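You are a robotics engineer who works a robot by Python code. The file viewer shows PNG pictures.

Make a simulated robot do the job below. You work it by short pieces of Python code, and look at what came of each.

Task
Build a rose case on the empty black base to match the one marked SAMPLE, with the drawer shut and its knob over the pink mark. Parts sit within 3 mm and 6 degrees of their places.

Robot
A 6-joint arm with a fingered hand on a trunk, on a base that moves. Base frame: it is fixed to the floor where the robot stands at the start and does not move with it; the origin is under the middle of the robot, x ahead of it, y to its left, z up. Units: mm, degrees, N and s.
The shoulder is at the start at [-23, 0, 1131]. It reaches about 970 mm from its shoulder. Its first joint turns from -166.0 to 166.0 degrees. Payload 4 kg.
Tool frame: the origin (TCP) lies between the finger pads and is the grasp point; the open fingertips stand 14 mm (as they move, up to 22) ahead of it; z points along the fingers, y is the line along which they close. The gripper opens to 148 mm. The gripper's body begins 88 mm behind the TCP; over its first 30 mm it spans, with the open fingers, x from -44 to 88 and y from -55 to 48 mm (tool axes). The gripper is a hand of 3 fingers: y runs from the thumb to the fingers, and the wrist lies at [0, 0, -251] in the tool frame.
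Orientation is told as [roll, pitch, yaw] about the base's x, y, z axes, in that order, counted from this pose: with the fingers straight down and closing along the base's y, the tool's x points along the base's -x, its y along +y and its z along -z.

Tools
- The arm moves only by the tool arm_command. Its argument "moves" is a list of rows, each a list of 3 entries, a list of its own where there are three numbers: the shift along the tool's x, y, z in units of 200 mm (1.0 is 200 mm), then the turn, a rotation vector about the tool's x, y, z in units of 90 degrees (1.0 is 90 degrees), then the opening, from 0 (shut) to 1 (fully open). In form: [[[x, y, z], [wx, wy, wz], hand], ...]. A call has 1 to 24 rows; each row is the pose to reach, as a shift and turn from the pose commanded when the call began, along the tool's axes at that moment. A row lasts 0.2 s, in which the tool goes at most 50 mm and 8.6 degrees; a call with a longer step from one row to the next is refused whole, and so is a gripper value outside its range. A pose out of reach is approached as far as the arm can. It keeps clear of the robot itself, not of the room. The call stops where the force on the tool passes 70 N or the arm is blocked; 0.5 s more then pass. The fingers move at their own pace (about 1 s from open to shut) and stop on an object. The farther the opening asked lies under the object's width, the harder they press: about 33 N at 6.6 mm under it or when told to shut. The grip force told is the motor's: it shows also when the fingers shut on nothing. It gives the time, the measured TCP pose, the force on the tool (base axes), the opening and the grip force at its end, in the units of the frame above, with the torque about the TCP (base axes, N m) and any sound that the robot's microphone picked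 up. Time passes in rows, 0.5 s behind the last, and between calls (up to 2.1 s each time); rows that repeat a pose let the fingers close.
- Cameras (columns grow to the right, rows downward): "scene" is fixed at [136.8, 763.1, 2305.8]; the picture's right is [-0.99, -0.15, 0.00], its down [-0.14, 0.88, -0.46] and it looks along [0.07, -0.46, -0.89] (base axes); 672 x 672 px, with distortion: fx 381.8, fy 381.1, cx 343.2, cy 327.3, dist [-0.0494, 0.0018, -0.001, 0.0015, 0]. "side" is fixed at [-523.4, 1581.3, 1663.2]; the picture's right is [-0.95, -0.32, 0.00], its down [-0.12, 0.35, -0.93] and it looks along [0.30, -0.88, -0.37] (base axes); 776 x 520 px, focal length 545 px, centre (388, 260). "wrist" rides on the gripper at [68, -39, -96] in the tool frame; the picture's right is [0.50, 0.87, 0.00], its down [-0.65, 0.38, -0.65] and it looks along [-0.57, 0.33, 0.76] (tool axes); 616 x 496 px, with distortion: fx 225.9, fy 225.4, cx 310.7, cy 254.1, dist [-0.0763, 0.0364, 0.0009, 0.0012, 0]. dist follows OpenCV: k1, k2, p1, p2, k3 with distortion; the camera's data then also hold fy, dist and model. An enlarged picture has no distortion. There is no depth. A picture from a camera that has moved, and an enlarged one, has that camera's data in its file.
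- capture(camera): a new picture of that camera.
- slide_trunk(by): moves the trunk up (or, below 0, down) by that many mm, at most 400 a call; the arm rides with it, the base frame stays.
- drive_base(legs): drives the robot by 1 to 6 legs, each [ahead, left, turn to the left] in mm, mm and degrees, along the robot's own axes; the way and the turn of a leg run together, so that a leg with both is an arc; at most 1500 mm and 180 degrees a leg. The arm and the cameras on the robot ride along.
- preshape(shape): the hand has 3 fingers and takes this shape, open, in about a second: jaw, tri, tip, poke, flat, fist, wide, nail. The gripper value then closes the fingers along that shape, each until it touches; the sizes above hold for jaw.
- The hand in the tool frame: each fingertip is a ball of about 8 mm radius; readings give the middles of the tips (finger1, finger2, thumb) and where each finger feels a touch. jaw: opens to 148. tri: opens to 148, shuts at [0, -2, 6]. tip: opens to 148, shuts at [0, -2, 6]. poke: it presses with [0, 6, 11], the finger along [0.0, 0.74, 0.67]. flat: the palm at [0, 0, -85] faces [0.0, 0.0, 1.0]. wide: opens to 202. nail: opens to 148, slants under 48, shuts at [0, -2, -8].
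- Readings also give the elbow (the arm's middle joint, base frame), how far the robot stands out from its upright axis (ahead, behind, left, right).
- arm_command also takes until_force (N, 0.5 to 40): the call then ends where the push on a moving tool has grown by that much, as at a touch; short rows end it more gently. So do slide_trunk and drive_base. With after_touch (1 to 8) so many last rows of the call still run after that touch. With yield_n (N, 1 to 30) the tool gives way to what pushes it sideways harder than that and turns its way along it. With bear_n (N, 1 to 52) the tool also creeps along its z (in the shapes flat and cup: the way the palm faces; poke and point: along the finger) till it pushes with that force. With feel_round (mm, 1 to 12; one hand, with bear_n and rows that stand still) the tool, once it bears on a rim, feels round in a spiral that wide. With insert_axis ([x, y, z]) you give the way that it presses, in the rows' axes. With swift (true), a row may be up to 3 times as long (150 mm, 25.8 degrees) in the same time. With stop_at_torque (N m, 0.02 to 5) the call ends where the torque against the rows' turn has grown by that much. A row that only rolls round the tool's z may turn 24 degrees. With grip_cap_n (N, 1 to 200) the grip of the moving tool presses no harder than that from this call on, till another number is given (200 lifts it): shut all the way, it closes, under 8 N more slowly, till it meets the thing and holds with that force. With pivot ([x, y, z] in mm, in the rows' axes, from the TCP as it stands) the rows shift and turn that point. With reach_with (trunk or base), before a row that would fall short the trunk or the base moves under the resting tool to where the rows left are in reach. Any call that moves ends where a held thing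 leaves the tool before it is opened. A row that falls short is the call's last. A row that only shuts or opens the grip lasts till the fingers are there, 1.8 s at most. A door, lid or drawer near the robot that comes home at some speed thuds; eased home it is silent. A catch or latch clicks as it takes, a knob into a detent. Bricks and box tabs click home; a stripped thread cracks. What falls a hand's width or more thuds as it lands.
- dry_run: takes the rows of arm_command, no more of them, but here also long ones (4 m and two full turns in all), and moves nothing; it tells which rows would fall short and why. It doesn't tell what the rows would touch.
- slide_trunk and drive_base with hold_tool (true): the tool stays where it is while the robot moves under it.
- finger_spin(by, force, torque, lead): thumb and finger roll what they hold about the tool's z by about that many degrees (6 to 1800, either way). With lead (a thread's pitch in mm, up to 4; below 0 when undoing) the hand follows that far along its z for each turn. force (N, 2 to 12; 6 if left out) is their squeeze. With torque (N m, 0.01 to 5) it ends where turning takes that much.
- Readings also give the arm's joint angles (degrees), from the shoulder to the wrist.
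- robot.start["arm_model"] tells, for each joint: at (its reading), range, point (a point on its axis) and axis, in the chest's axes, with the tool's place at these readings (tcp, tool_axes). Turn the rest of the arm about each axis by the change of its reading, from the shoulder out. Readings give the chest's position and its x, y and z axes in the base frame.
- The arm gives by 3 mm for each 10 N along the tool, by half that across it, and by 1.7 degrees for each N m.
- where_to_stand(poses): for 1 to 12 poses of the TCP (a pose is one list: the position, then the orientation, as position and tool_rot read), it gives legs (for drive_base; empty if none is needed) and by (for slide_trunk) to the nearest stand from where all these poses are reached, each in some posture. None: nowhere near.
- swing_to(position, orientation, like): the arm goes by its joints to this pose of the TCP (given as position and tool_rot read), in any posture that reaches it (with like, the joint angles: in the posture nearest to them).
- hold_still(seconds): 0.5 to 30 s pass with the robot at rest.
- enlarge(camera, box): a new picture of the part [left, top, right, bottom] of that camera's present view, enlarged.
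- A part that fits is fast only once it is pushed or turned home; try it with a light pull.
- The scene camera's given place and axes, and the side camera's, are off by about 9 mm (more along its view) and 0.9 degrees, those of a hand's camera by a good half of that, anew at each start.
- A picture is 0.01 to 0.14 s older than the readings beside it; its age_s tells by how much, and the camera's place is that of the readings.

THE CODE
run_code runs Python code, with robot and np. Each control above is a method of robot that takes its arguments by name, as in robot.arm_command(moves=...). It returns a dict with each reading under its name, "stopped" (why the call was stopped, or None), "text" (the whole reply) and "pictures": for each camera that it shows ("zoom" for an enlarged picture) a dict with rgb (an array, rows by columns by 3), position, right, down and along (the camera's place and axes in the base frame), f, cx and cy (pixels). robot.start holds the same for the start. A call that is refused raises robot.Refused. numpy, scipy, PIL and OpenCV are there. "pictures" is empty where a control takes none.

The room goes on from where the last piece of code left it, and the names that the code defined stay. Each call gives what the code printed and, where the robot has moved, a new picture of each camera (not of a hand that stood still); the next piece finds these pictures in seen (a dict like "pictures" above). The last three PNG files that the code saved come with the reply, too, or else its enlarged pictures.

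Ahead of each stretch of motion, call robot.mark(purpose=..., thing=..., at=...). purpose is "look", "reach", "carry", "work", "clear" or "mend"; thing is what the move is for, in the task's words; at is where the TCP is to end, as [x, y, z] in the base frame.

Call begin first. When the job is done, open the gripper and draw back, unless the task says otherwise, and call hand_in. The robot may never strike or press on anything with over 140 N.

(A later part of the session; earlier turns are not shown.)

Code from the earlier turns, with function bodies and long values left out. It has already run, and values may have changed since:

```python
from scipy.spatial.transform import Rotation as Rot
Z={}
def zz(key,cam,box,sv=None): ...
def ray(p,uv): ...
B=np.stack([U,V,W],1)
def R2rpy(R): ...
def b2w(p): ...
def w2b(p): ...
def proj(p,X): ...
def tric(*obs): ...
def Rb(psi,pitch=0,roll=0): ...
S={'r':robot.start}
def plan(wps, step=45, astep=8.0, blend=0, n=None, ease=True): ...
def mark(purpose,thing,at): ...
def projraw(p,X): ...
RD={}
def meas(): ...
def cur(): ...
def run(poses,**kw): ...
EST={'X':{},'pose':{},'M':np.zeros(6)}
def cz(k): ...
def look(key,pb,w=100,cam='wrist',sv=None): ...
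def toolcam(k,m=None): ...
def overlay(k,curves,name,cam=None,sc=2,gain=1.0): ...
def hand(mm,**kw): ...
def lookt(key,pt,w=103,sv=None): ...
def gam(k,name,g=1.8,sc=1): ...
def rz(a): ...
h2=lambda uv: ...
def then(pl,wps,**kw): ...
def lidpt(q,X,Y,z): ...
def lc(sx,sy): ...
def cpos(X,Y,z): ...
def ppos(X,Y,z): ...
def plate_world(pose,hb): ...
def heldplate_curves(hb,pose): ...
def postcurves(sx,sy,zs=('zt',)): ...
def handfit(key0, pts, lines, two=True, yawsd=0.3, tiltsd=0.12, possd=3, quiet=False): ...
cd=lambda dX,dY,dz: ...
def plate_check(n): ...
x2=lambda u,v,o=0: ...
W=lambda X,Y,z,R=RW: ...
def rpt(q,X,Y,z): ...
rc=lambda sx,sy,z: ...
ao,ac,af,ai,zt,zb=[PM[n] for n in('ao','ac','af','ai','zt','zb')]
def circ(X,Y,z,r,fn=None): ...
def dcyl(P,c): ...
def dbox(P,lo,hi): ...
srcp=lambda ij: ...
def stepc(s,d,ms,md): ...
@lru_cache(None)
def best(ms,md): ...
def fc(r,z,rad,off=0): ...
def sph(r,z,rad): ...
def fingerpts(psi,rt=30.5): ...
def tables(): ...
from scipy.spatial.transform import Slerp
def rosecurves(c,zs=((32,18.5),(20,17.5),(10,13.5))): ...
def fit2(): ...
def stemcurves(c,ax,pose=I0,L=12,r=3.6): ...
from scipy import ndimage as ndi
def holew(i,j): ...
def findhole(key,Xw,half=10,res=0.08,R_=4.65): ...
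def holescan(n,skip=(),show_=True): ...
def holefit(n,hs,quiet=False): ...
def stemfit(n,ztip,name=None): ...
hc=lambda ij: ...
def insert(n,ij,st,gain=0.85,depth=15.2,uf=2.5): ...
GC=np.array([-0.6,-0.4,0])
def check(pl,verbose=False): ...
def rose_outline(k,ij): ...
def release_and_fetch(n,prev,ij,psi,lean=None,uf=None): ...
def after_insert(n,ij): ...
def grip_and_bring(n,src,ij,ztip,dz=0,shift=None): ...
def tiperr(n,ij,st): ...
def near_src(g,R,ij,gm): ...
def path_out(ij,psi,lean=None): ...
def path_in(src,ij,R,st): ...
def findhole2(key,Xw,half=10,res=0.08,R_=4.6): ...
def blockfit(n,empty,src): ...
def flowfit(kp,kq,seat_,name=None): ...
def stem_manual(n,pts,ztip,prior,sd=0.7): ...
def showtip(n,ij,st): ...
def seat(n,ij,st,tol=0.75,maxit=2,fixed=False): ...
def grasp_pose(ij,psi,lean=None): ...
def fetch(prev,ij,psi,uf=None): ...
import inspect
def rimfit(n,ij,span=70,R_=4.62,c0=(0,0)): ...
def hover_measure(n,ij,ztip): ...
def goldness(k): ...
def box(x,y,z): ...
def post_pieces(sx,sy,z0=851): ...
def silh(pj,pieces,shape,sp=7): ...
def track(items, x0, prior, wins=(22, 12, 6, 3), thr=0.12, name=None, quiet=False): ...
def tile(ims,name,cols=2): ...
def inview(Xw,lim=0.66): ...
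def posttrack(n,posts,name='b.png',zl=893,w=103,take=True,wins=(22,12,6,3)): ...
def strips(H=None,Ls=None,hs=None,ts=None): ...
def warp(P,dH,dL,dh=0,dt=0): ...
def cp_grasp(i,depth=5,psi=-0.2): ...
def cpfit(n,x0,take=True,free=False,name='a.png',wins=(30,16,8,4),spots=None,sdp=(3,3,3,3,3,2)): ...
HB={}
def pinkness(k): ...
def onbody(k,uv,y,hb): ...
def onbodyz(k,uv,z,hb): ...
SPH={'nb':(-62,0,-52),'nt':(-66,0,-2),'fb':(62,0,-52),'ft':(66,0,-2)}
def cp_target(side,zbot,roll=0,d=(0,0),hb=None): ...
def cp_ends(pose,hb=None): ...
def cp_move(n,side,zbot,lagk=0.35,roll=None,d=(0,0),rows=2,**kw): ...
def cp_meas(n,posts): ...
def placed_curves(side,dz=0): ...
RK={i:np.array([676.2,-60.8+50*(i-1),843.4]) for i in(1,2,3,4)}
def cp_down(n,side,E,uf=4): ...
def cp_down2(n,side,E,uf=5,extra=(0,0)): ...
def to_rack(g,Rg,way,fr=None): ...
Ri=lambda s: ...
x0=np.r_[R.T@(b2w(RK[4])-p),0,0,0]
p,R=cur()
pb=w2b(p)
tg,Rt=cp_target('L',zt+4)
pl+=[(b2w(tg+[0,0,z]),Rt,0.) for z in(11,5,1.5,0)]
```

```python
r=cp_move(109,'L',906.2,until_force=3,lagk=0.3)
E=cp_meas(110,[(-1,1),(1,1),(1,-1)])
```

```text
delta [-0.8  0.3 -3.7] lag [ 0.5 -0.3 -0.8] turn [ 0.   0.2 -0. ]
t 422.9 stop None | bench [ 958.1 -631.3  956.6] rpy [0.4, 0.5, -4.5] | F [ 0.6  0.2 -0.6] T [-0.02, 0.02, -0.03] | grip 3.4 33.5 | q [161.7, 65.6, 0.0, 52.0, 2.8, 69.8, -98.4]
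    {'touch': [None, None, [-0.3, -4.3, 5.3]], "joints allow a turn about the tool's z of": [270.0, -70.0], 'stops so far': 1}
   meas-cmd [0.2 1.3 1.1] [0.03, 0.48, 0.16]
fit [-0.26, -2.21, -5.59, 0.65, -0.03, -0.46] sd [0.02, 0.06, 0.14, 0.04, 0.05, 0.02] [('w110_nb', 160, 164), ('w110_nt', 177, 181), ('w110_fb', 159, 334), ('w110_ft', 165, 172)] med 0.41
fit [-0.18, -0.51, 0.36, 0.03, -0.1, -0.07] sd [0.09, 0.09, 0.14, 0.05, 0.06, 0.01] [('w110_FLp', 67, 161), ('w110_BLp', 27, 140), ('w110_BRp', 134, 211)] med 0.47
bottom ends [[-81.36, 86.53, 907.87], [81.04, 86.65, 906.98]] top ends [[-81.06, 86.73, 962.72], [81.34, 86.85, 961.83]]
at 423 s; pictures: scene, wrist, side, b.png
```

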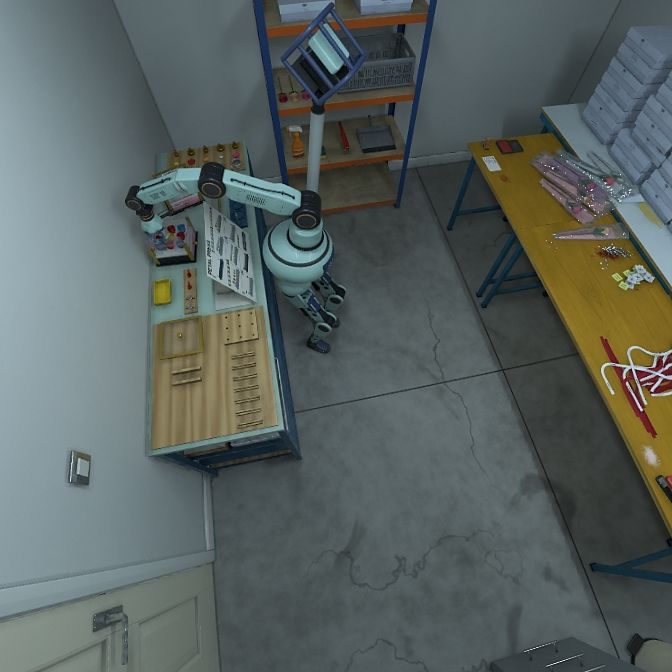

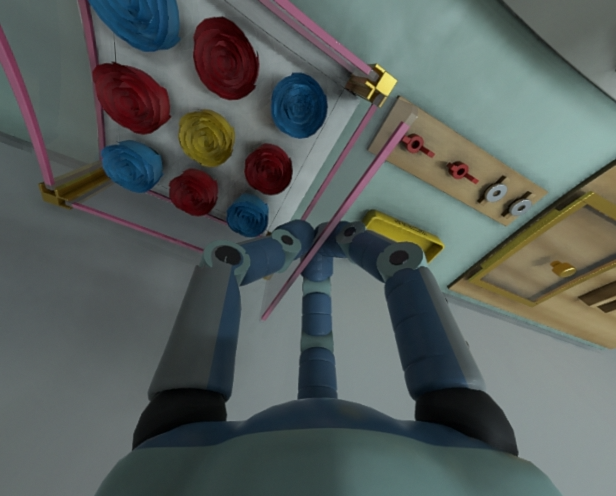

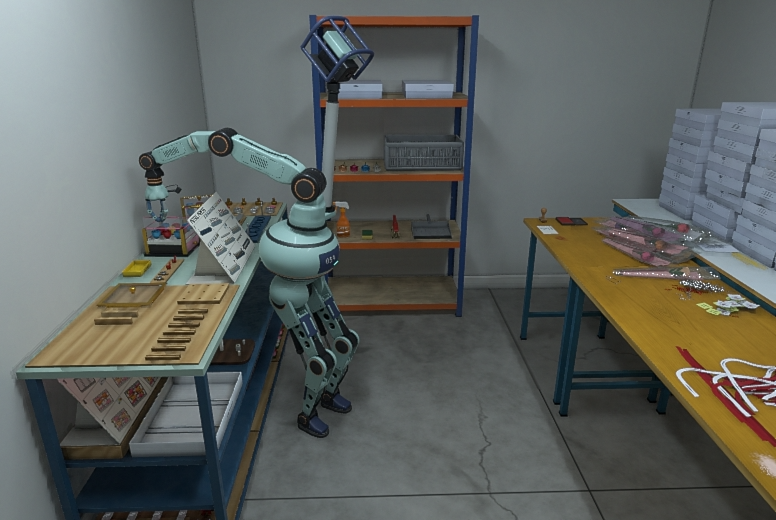

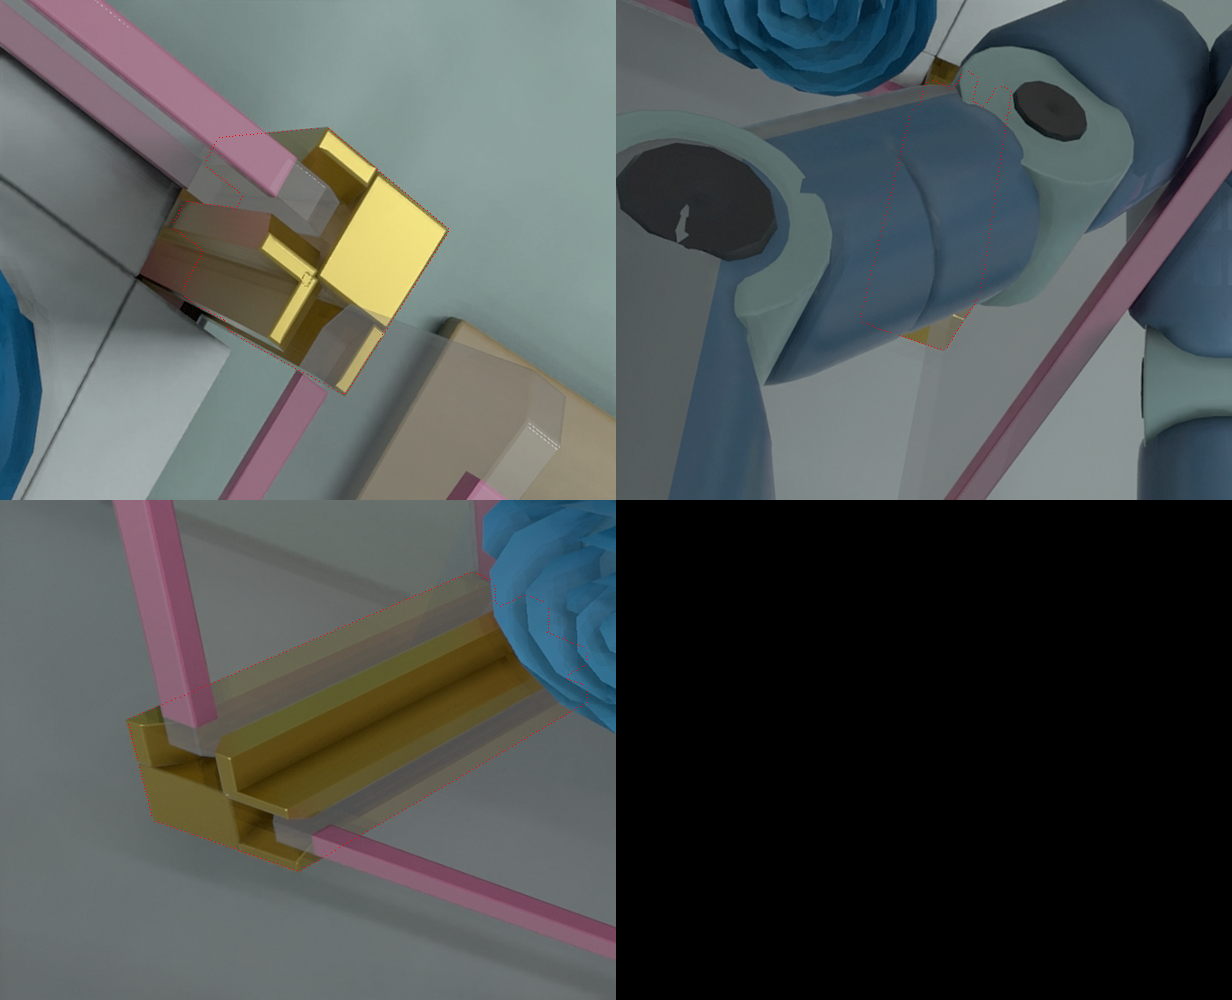

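```python
E2=E.copy();E2[:,1]-=0.2
r=cp_down(110,'L',E2,uf=4.5)
E=cp_meas(111,[(-1,1),(1,1),(1,-1)])
```

```text
t 426.5 stop stopped in row 11: the force on the tool changed by as much as was asked; the commanded pose now lies on the row's line, as far along as the tool got | bench [ 957.  -633.4  899.9] rpy [0.5, 0.5, -4.5] | F [ 0.7 -0.1  1.4] T [-0.01, 0.0, -0.02] | grip 4.1 32.4 | q [161.6, 69.4, 0.0, 54.0, 3.0, 64.0, -98.6]
    {'touch': [None, None, [-0.4, -4.4, 4.8]], "joints allow a turn about the tool's z of": [270.0, -70.0], 'stops so far': 1, 'stopped in row 11': "the force on the tool changed by as much as was asked; the commanded pose now lies on the row's line, as far along as the tool got"}
sank 56.7 of 56.9
fit [-0.19, -1.69, -4.67, 0.98, 0.79, -0.89] sd [0.03, 0.21, 0.51, 0.09, 0.06, 0.03] [('w111_nb', 146, 163), ('w111_nt', 169, 182), ('w111_fb', 158, 331), ('w111_ft', 151, 174)] med 0.32
fit [0.52, 0.18, -0.06, 0.01, -0.03, -0.07] sd [0.02, 0.04, 0.07, 0.07, 0.04, 0.01] [('w111_FLp', 72, 232), ('w111_BLp', 80, 154), ('w111_BRp', 73, 144)] med 0.45
bottom ends [[-82.67, 85.3, 851.16], [79.69, 86.57, 847.85]] top ends [[-81.56, 85.81, 906.0], [80.81, 87.09, 902.68]]
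at 427 s; pictures: scene, wrist, side, b.png
```

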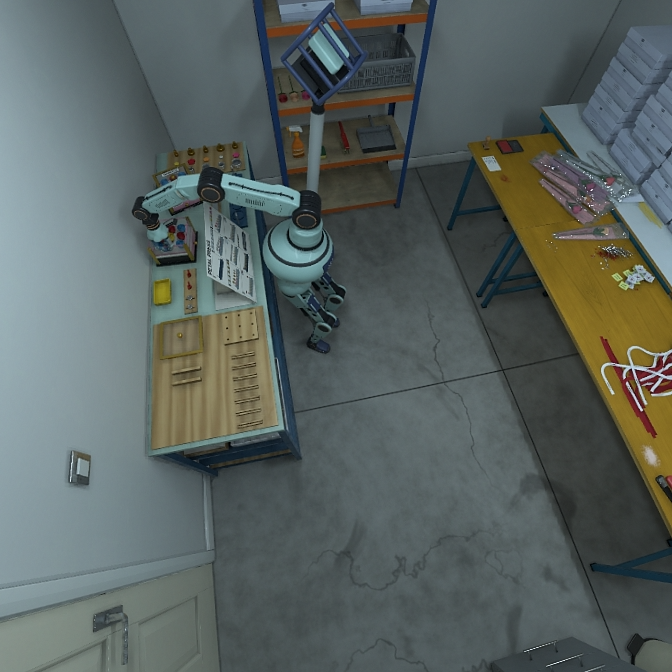

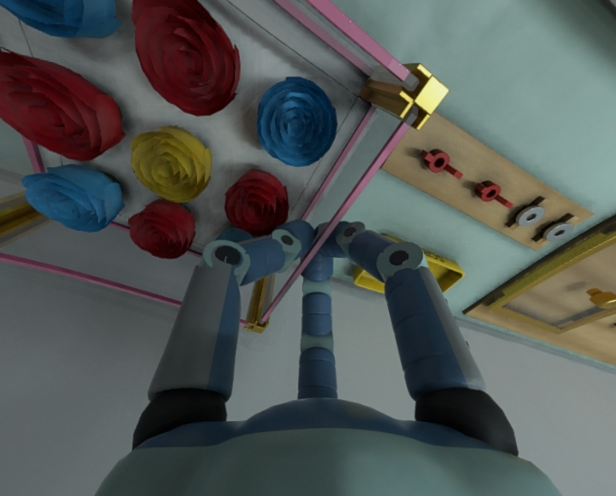

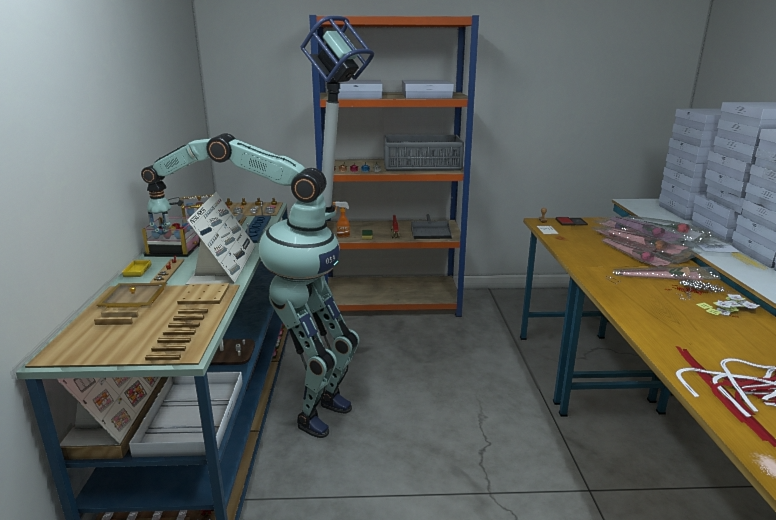

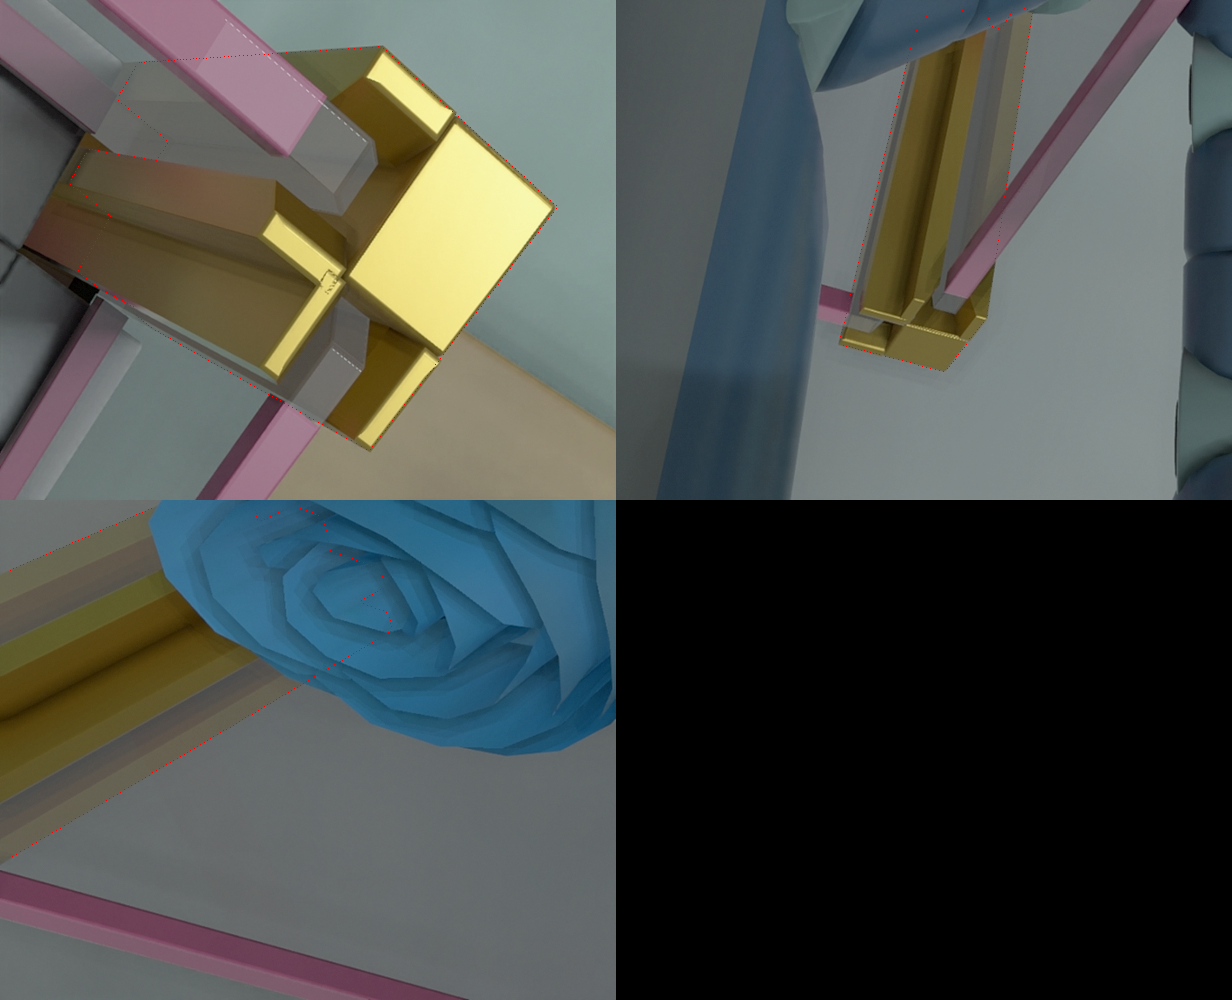

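```python
look('s_lid',(935,-203,800),w=72,cam='scene');look('d_lid',(935,-203,803),w=100,cam='side')
gam('s_lid','a.png',1.4,2);gam('d_lid','b.png',1.4,2)
RD['w111_lid']=S['r'];zz('w111_lid','wrist',[456,210,616,345]);gam('w111_lid','c.png',1.6,2)
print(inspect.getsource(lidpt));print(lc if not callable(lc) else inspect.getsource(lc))
```

```text
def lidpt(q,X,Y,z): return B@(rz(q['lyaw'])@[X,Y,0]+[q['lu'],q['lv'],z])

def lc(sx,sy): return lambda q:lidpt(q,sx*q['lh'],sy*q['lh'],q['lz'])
at 427 s; pictures: a.png, b.png, c.png
```

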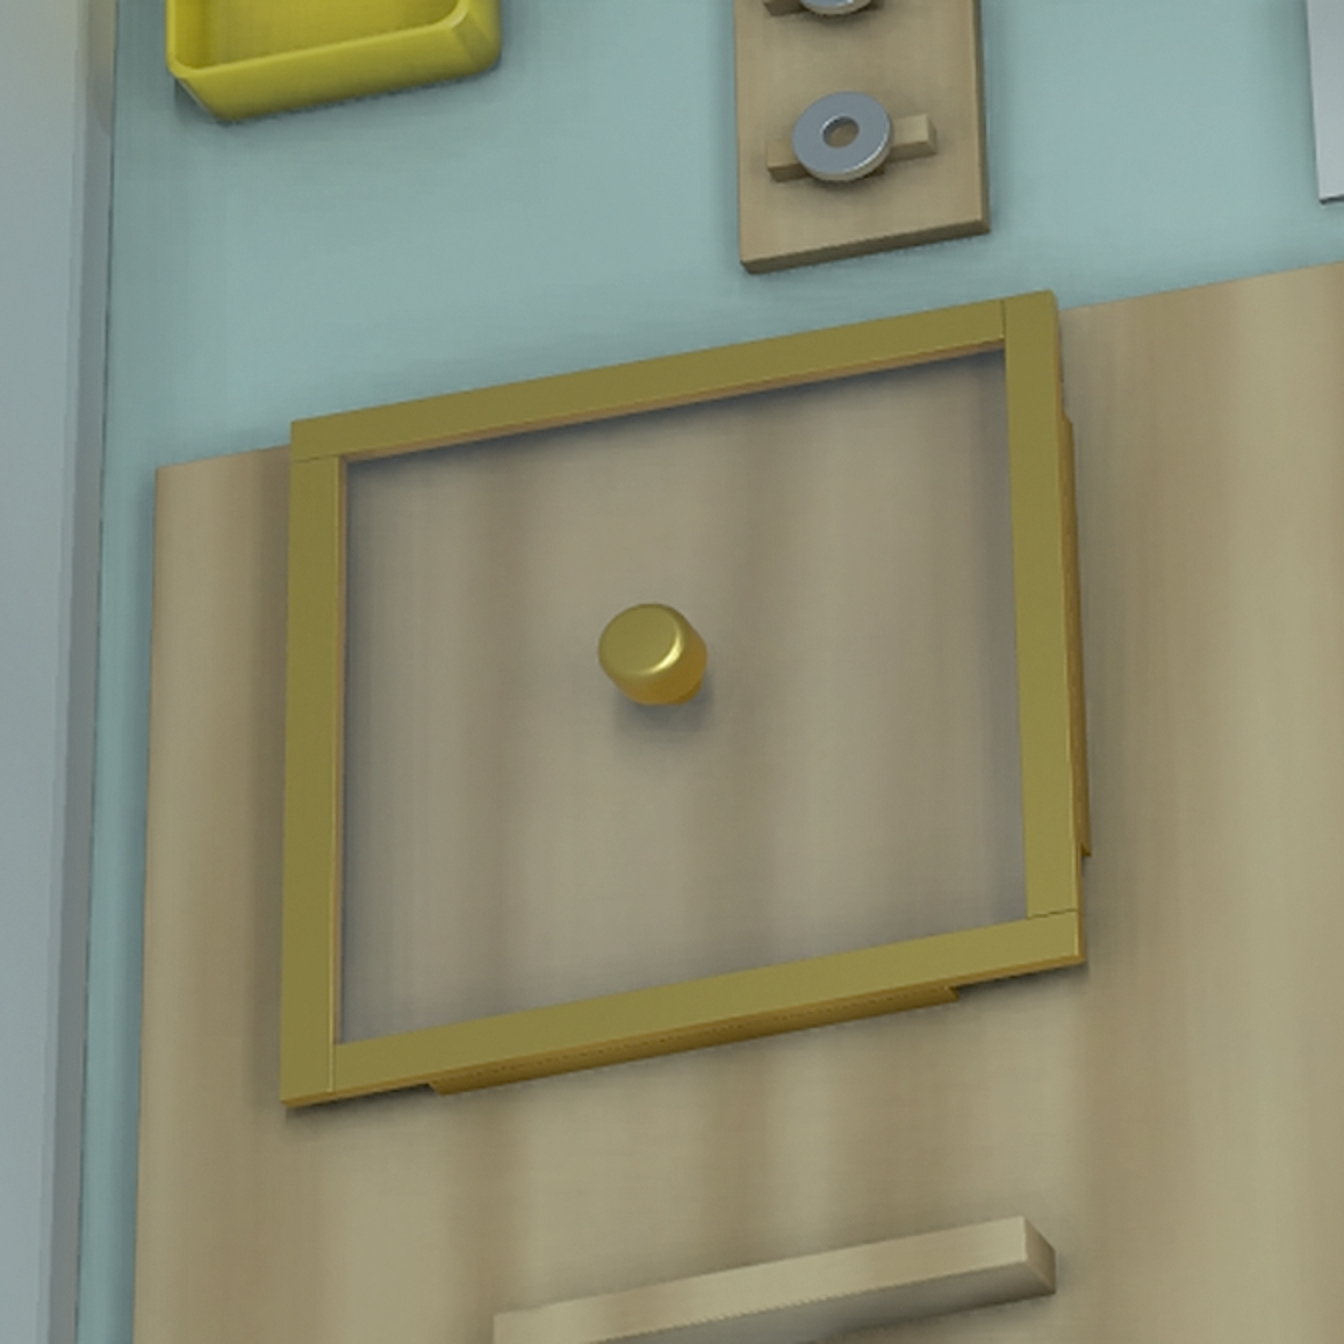

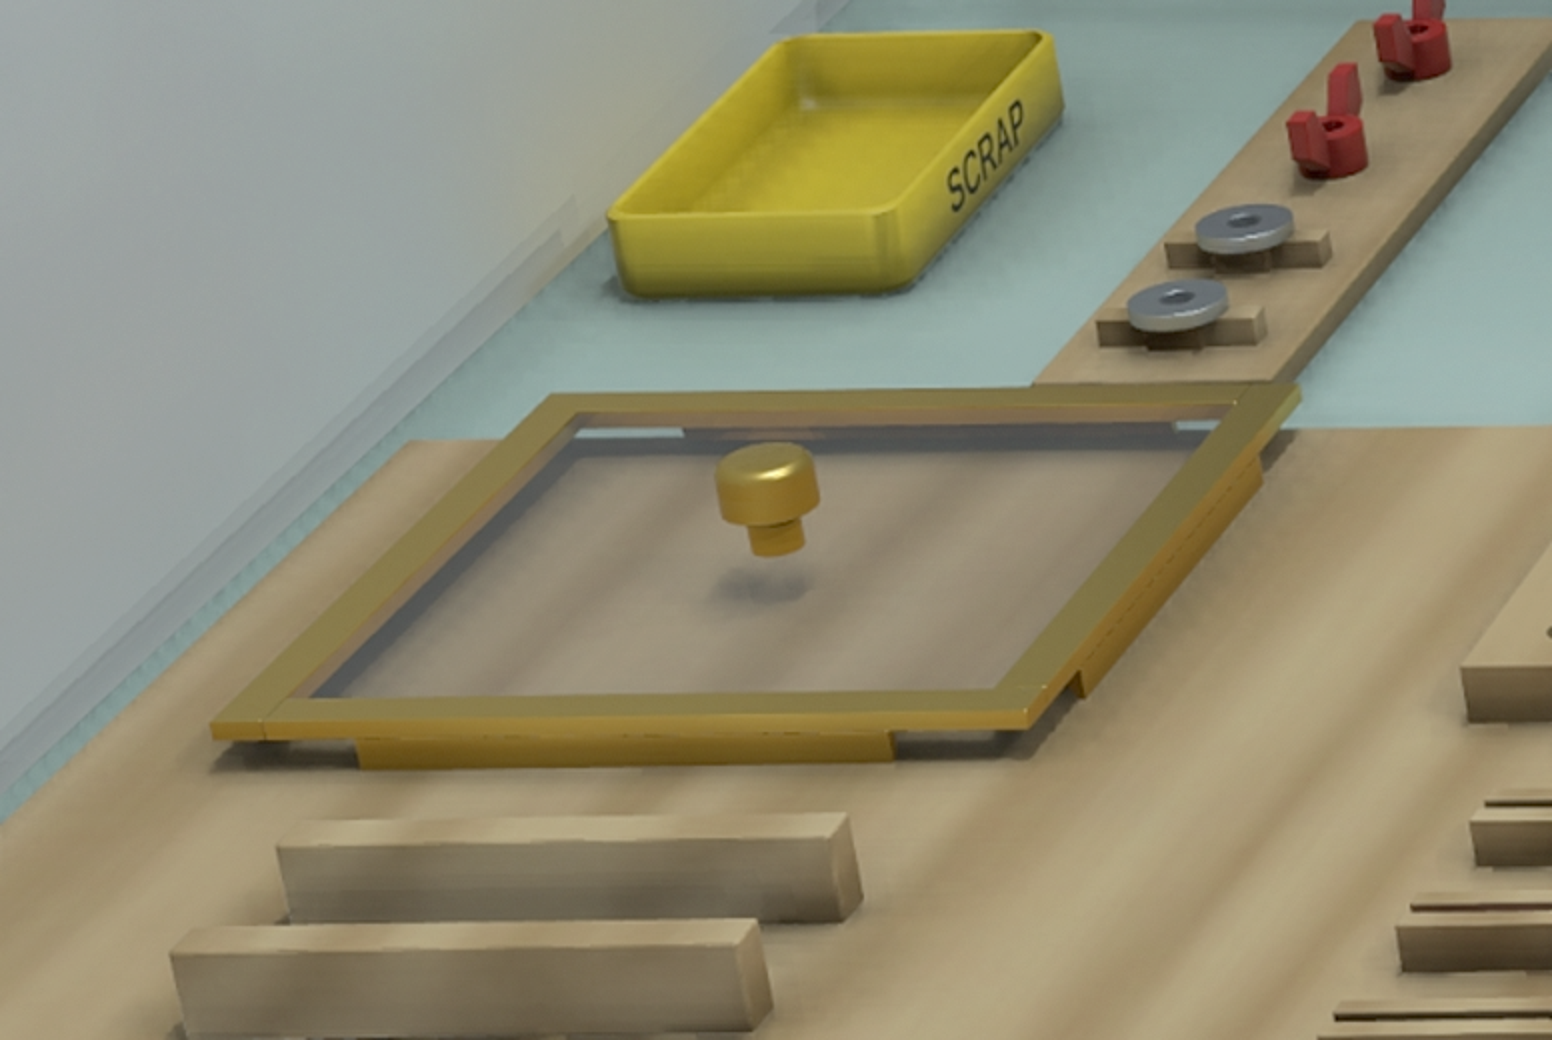

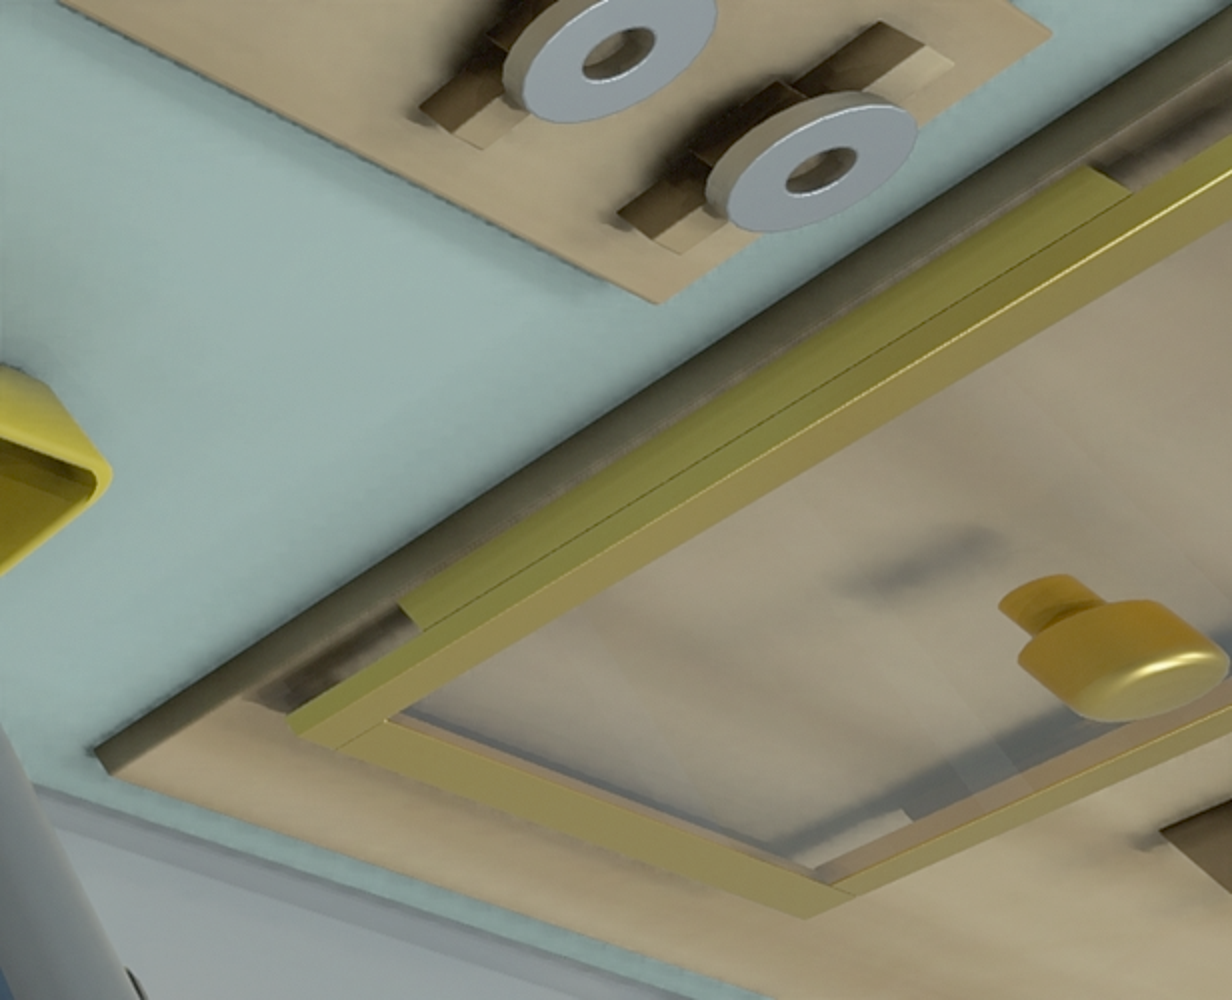

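```python
cs,cd_=cz('s_lid'),cz('d_lid')
for s,d in(((292,421),(552,394)),((1053,290),(1298,383)),((1079,955),(1028,711)),((281,1102),(211,724)),((641,641),(766,461)),((441,1094),(362,770)),((960,1000),(895,760)),((1091,855),(1086,697))):
    x,e=tric(('s_lid',h2(s)),('d_lid',h2(d)));print(w2b(x),e)
def width(c,a,b,X):
    o,d1=ray(c,h2(a));_,d2=ray(c,h2(b));return np.linalg.norm(X-o)*np.arccos(d1@d2/np.linalg.norm(d1)/np.linalg.norm(d2))
K=b2w([935.4,-203.3,816]);print('head',width(cd_,(716,492),(820,488),K),'stem',width(cd_,(749,540),(804,537),K))
for uv in((769,525),(776,556),(766,461),(1028,711),(1028,729),(893,732),(895,760)):
    o,d=ray(cd_,h2(uv));ob,db=w2b(o),B.T@d
    for v in(-203.3+11.5,-203.3+6,-203.3,-111.3): print(uv,v,np.round(ob+db*(v-ob[1])/db[1],1).tolist(),end=' | ')
    print()
cw=robot.capture(camera='wrist')['pictures']['wrist'];Z['w111_full']=cw;RD['w111_full']=S['r'];ct=toolcam('w111_full')
for psi in(15,0,-15,-30,-45,-60):
    Rr=rz(0)@B.T@Rb(psi)
    print(psi,[(sx,sy,np.round(projraw(ct,Rr.T@np.array([sx*88,sy*88,-34.]))[0]).tolist()) for sx in(-1,1) for sy in(-1,1)])
```

```text
[1026.9 -296.   799.6] [0. 0.]
[ 842.7 -294.1  800.8] [0.5 0.5]
[ 843.2 -110.5  800.6] [0.2 0.2]
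[1027.1 -111.2  800. ] [0.2 0.2]
[ 935.2 -203.7  822.2] [0.4 0.4]
[ 995.8 -112.   787.4] [0. 0.]
[ 875.  -110.6  788.6] [0.1 0.1]
[ 843.2 -142.6  788.4] [0.1 0.1]
head 22.41431748697765 stem 11.864641590143309
(769, 525) -191.8 [931.3, -191.8, 810.9] | (769, 525) -197.3 [933.8, -197.3, 808.4] | (769, 525) -203.3 [936.7, -203.3, 805.6] | (769, 525) -111.3 [893.6, -111.3, 848.0] | 
(776, 556) -191.8 [931.0, -191.8, 802.8] | (776, 556) -197.3 [933.6, -197.3, 800.3] | (776, 556) -203.3 [936.4, -203.3, 797.5] | (776, 556) -111.3 [893.4, -111.3, 840.2] | 
(766, 461) -191.8 [929.2, -191.8, 827.6] | (766, 461) -197.3 [931.7, -197.3, 825.1] | (766, 461) -203.3 [934.5, -203.3, 822.4] | (766, 461) -111.3 [891.6, -111.3, 863.9] | 
(1028, 711) -191.8 [878.7, -191.8, 761.1] | (1028, 711) -197.3 [881.1, -197.3, 758.4] | (1028, 711) -203.3 [883.7, -203.3, 755.5] | (1028, 711) -111.3 [843.3, -111.3, 800.3] | 
(1028, 729) -191.8 [879.4, -191.8, 756.3] | (1028, 729) -197.3 [881.8, -197.3, 753.6] | (1028, 729) -203.3 [884.5, -203.3, 750.6] | (1028, 729) -111.3 [844.0, -111.3, 795.7] | 
(893, 732) -191.8 [911.3, -191.8, 756.0] | (893, 732) -197.3 [913.8, -197.3, 753.3] | (893, 732) -203.3 [916.6, -203.3, 750.4] | (893, 732) -111.3 [874.5, -111.3, 795.4] | 
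(895, 760) -191.8 [912.0, -191.8, 748.5] | (895, 760) -197.3 [914.6, -197.3, 745.8] | (895, 760) -203.3 [917.3, -203.3, 742.9] | (895, 760) -111.3 [875.2, -111.3, 788.3] | 
15 [(-1, -1, [316.0, -109.0]), (-1, 1, [488.0, 218.0]), (1, -1, [142.0, 221.0]), (1, 1, [314.0, 320.0])]
0 [(-1, -1, [223.0, -80.0]), (-1, 1, [507.0, 174.0]), (1, -1, [166.0, 255.0]), (1, 1, [345.0, 317.0])]
-15 [(-1, -1, [157.0, -16.0]), (-1, 1, [516.0, 118.0]), (1, -1, [194.0, 280.0]), (1, 1, [375.0, 310.0])]
-30 [(-1, -1, [124.0, 57.0]), (-1, 1, [509.0, 50.0]), (1, -1, [223.0, 298.0]), (1, 1, [406.0, 297.0])]
-45 [(-1, -1, [116.0, 123.0]), (-1, 1, [477.0, -23.0]), (1, -1, [253.0, 310.0]), (1, 1, [435.0, 278.0])]
-60 [(-1, -1, [124.0, 177.0]), (-1, 1, [410.0, -85.0]), (1, -1, [283.0, 317.0]), (1, 1, [463.0, 252.0])]
at 427 s; pictures: none, as the robot has not moved
```

```python
S['cmd']=EST['pose']['w111'];p,R=cur();pb=w2b(p);mark('clear','clear panel',pb+[0,0,40]);r=hand(14)
Rg=Rb(-30.2);g=np.array([935.3,-203.3,822.3])-w2b(Rg@GC);mark('reach','lid',g)
sl=Slerp([0,1],Rot.from_matrix([R,Rg]));Ri=lambda s:sl(s).as_matrix()
pl=plan([(pb+[0,0,30],R,14)],n=2,ease=False);pl[0]=(b2w(pb+[0,0,10]),R,14/148)
pl=then(pl,[(pb+[0,8,48],R,18),((945,-400,925),Ri(0.7),38),(g+[0,-12,58],Rg,40),(g+[0,0,40],Rg,40)],step=46,blend=14,ease=False)
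pl+=[(b2w(g+[0,0,z]),Rg,40/148) for z in(25,13,6,2,0)];check(pl)
r=run(pl)
LD=dict(h=92.0,w=12.0,t=4.3,ll=60.0,ld=7.6,lt=2.5,kr=11.1,k0=10.3,k1=22.1)
def lid_pieces(knob=False):
    h,w,t,ll,ld,lt=[LD[n] for n in('h','w','t','ll','ld','lt')];L=[]
    for a in(0,90,180,270): L+=[box((-h,h),(h-w,h),(-t,0))@rz(a).T,box((-ll,ll),(h-lt,h),(-t-ld,-t))@rz(a).T]
    return L
def goldness2(k):
    a=np.asarray(Z[k]['rgb']).astype(float);a=ndi.gaussian_filter(a,(0.8,0.8,0));return np.clip((np.minimum(a[...,0],a[...,1]*1.1)-a[...,2])/(a.mean(2)+8)-0.25,0,0.45)
LSP={'c1':(-84,-84,0),'c2':(-84,84,0),'s1':(-30,-86,0),'s2':(-30,86,0),'f':(86,0,0),'n':(-82,0,0)}
def lidfit(n,x0,take=True,name='a.png',wins=(25,12,6,3),spots=LSP,score=None):
    R0l=Rb(-30).T@B;body=lambda x:(np.array(x[:3]),Rot.from_rotvec(np.radians(x[3:6])).as_matrix()@R0l)
    x0=np.array(x0,float);t,Rr=body(x0);ks=[]
    for s,X in spots.items():
        k='w%d_%s'%(n,s);ks.append(k)
        if take: lookt(k,t+Rr@np.array(X,float))
    def mk(k):
        c=toolcam(k)
        def pj(x,P):
            t,Rr=body(x);return proj(c,t+P@Rr.T)
        return pj
    pcs=[P for P0 in lid_pieces() for P in splitx(P0)]
    x,sd=track([(k,(score or goldness2)(k),[P for P in pcs if ((t+P@Rr.T-toolcam(k)['position'])@toolcam(k)['along']).min()>15],mk(k)) for k in ks],x0,lambda x:(x-x0)/[3,3,2,2,2,2],name=name,wins=wins,thr=0.08)
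    HB['x']=x;HB['hb']=body(x);return x
def splitx(P): return [P]
p,R=meas();x0=np.r_[R.T@(b2w([935.3,-203.3,800.2])-p),0,0,0];print(x0)
x=lidfit(112,x0)
```

```text
t 427.8 stop None | bench [ 956.6 -632.5  900.5] rpy [0.5, 0.5, -4.5] | F [-0.9  0.4 -0.6] T [-0.04, 0.0, -0.01] | grip 11.7 0.1 | q [161.7, 69.4, 0.0, 54.0, 3.0, 64.0, -98.7]
    {'mean force': [-0.13, 0.67, 0.33], 'touch': [[9.1, -1.2, 4.0], [-7.7, -0.3, 5.2], None], "joints allow a turn about the tool's z of": [270.0, -70.0], 'stops so far': 1}
   meas-cmd [-0.8  0.2  0.8] [0.07, 0.12, 0.13]
17 rows; min clearance {'fore': 80, 'elb': 74, 'up': 121, 'hand': 147, 'cam': 101, 'fing': 171} reach 704
t 431.6 stop None | bench [ 935.3 -201.6  820.4] rpy [0.0, 0.0, -29.8] | F [-0.3 -0.1  0.4] T [-0.01, 0.0, 0.03] | grip 38.4 0.0 | q [124.5, 80.6, 0.0, 38.4, 6.6, 65.3, -37.6]
    {"joints allow a turn about the tool's z of": [210.0, -130.0], 'stops so far': 1}
   meas-cmd [ 0.3  1.  -1.9] [0.0, 0.0, 0.4]
[-0.8 -1.5 20.2  0.   0.   0. ]
fit [-0.44, -0.21, 20.61, -0.06, -0.07, 0.2] sd [0.03, 0.05, 0.01, 0.04, 0.02, 0.01] [('w112_c1', 179, 204), ('w112_c2', 204, 212), ('w112_s1', 101, 140), ('w112_s2', 139, 141), ('w112_f', 193, 256), ('w112_n', 169, 171)] med 0.61
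at 432 s; pictures: scene, wrist, side, a.png
```

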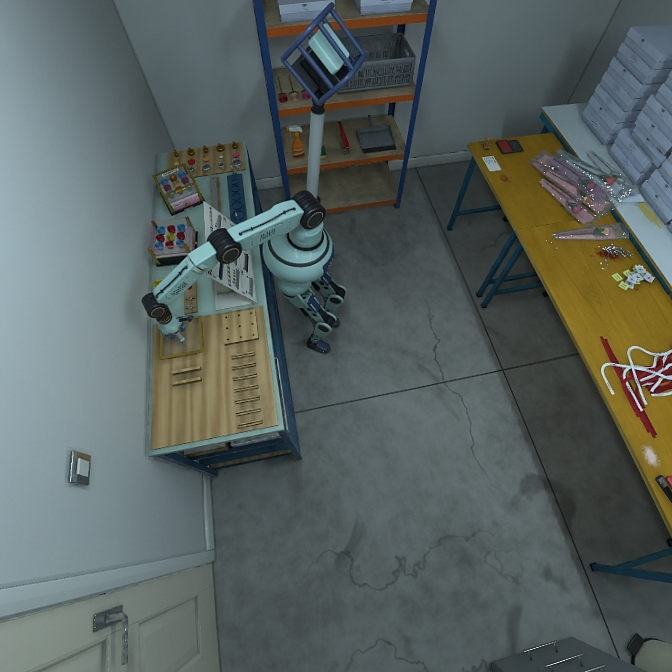

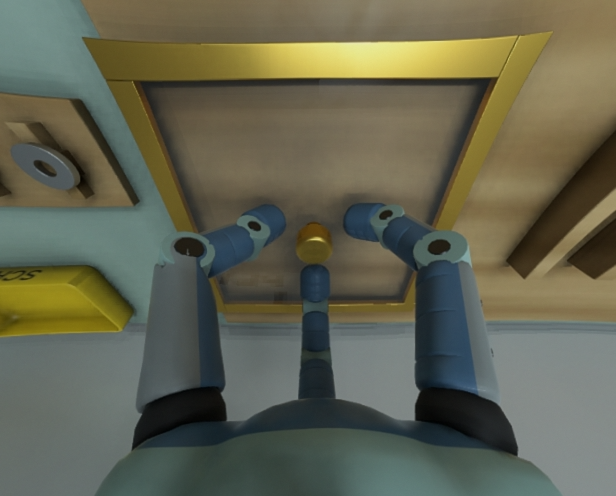

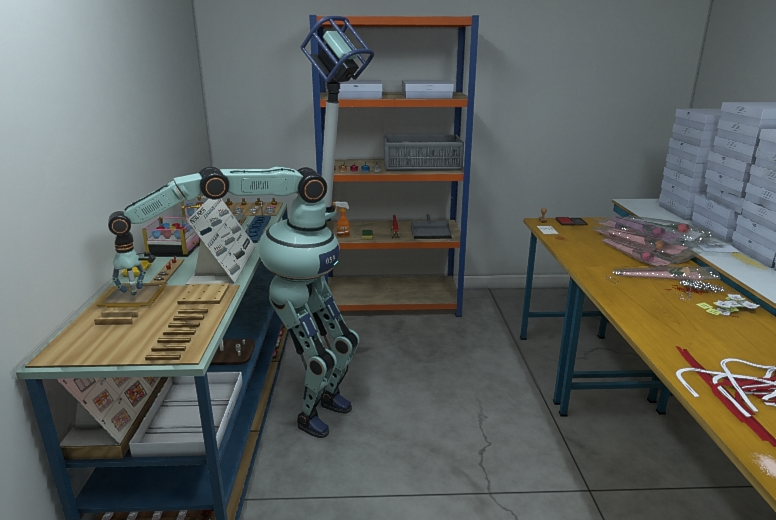

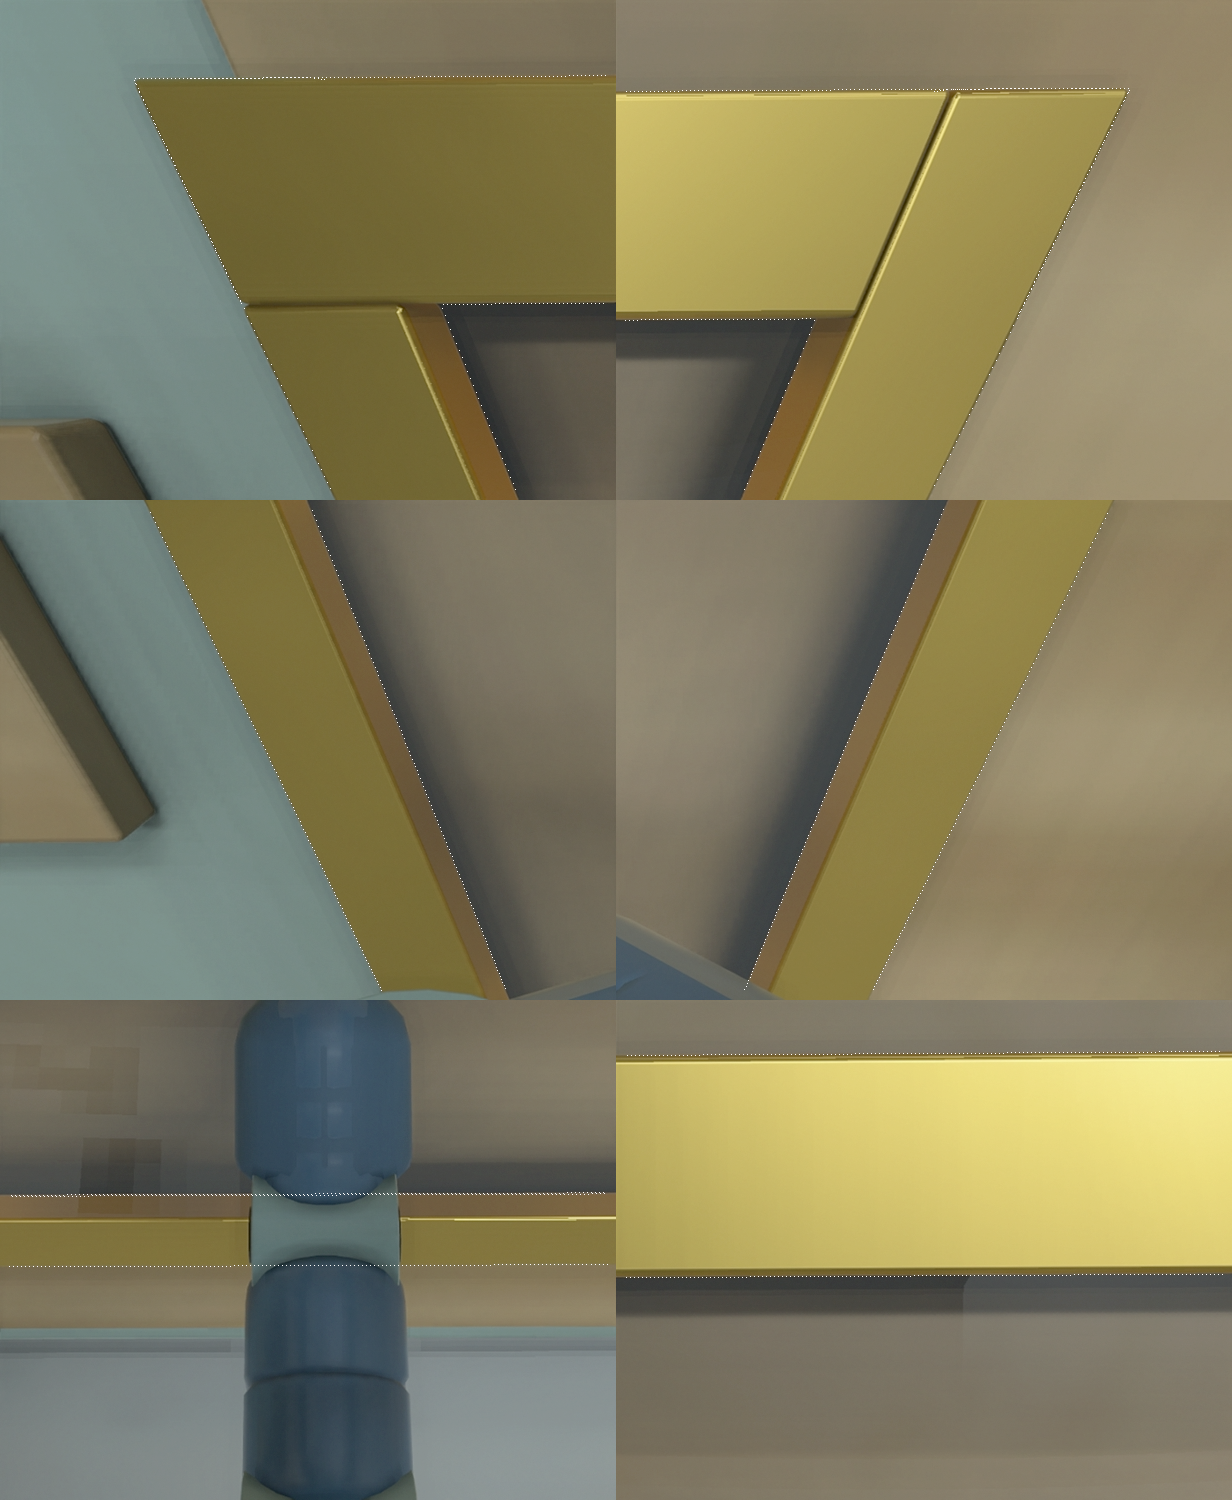

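```python
look('d_r112',w2b(cpos(0,0,860)),w=84,cam='side');look('s_r112',w2b(cpos(0,0,865)),w=60,cam='scene')
cv_=[c for s in'LRFB' for c in placed_curves(s)[:2]]
overlay('d_r112',cv_,'a.png',gain=1.5);gam('s_r112','b.png',1.5,2)
```

```text
at 432 s; pictures: a.png, b.png
```

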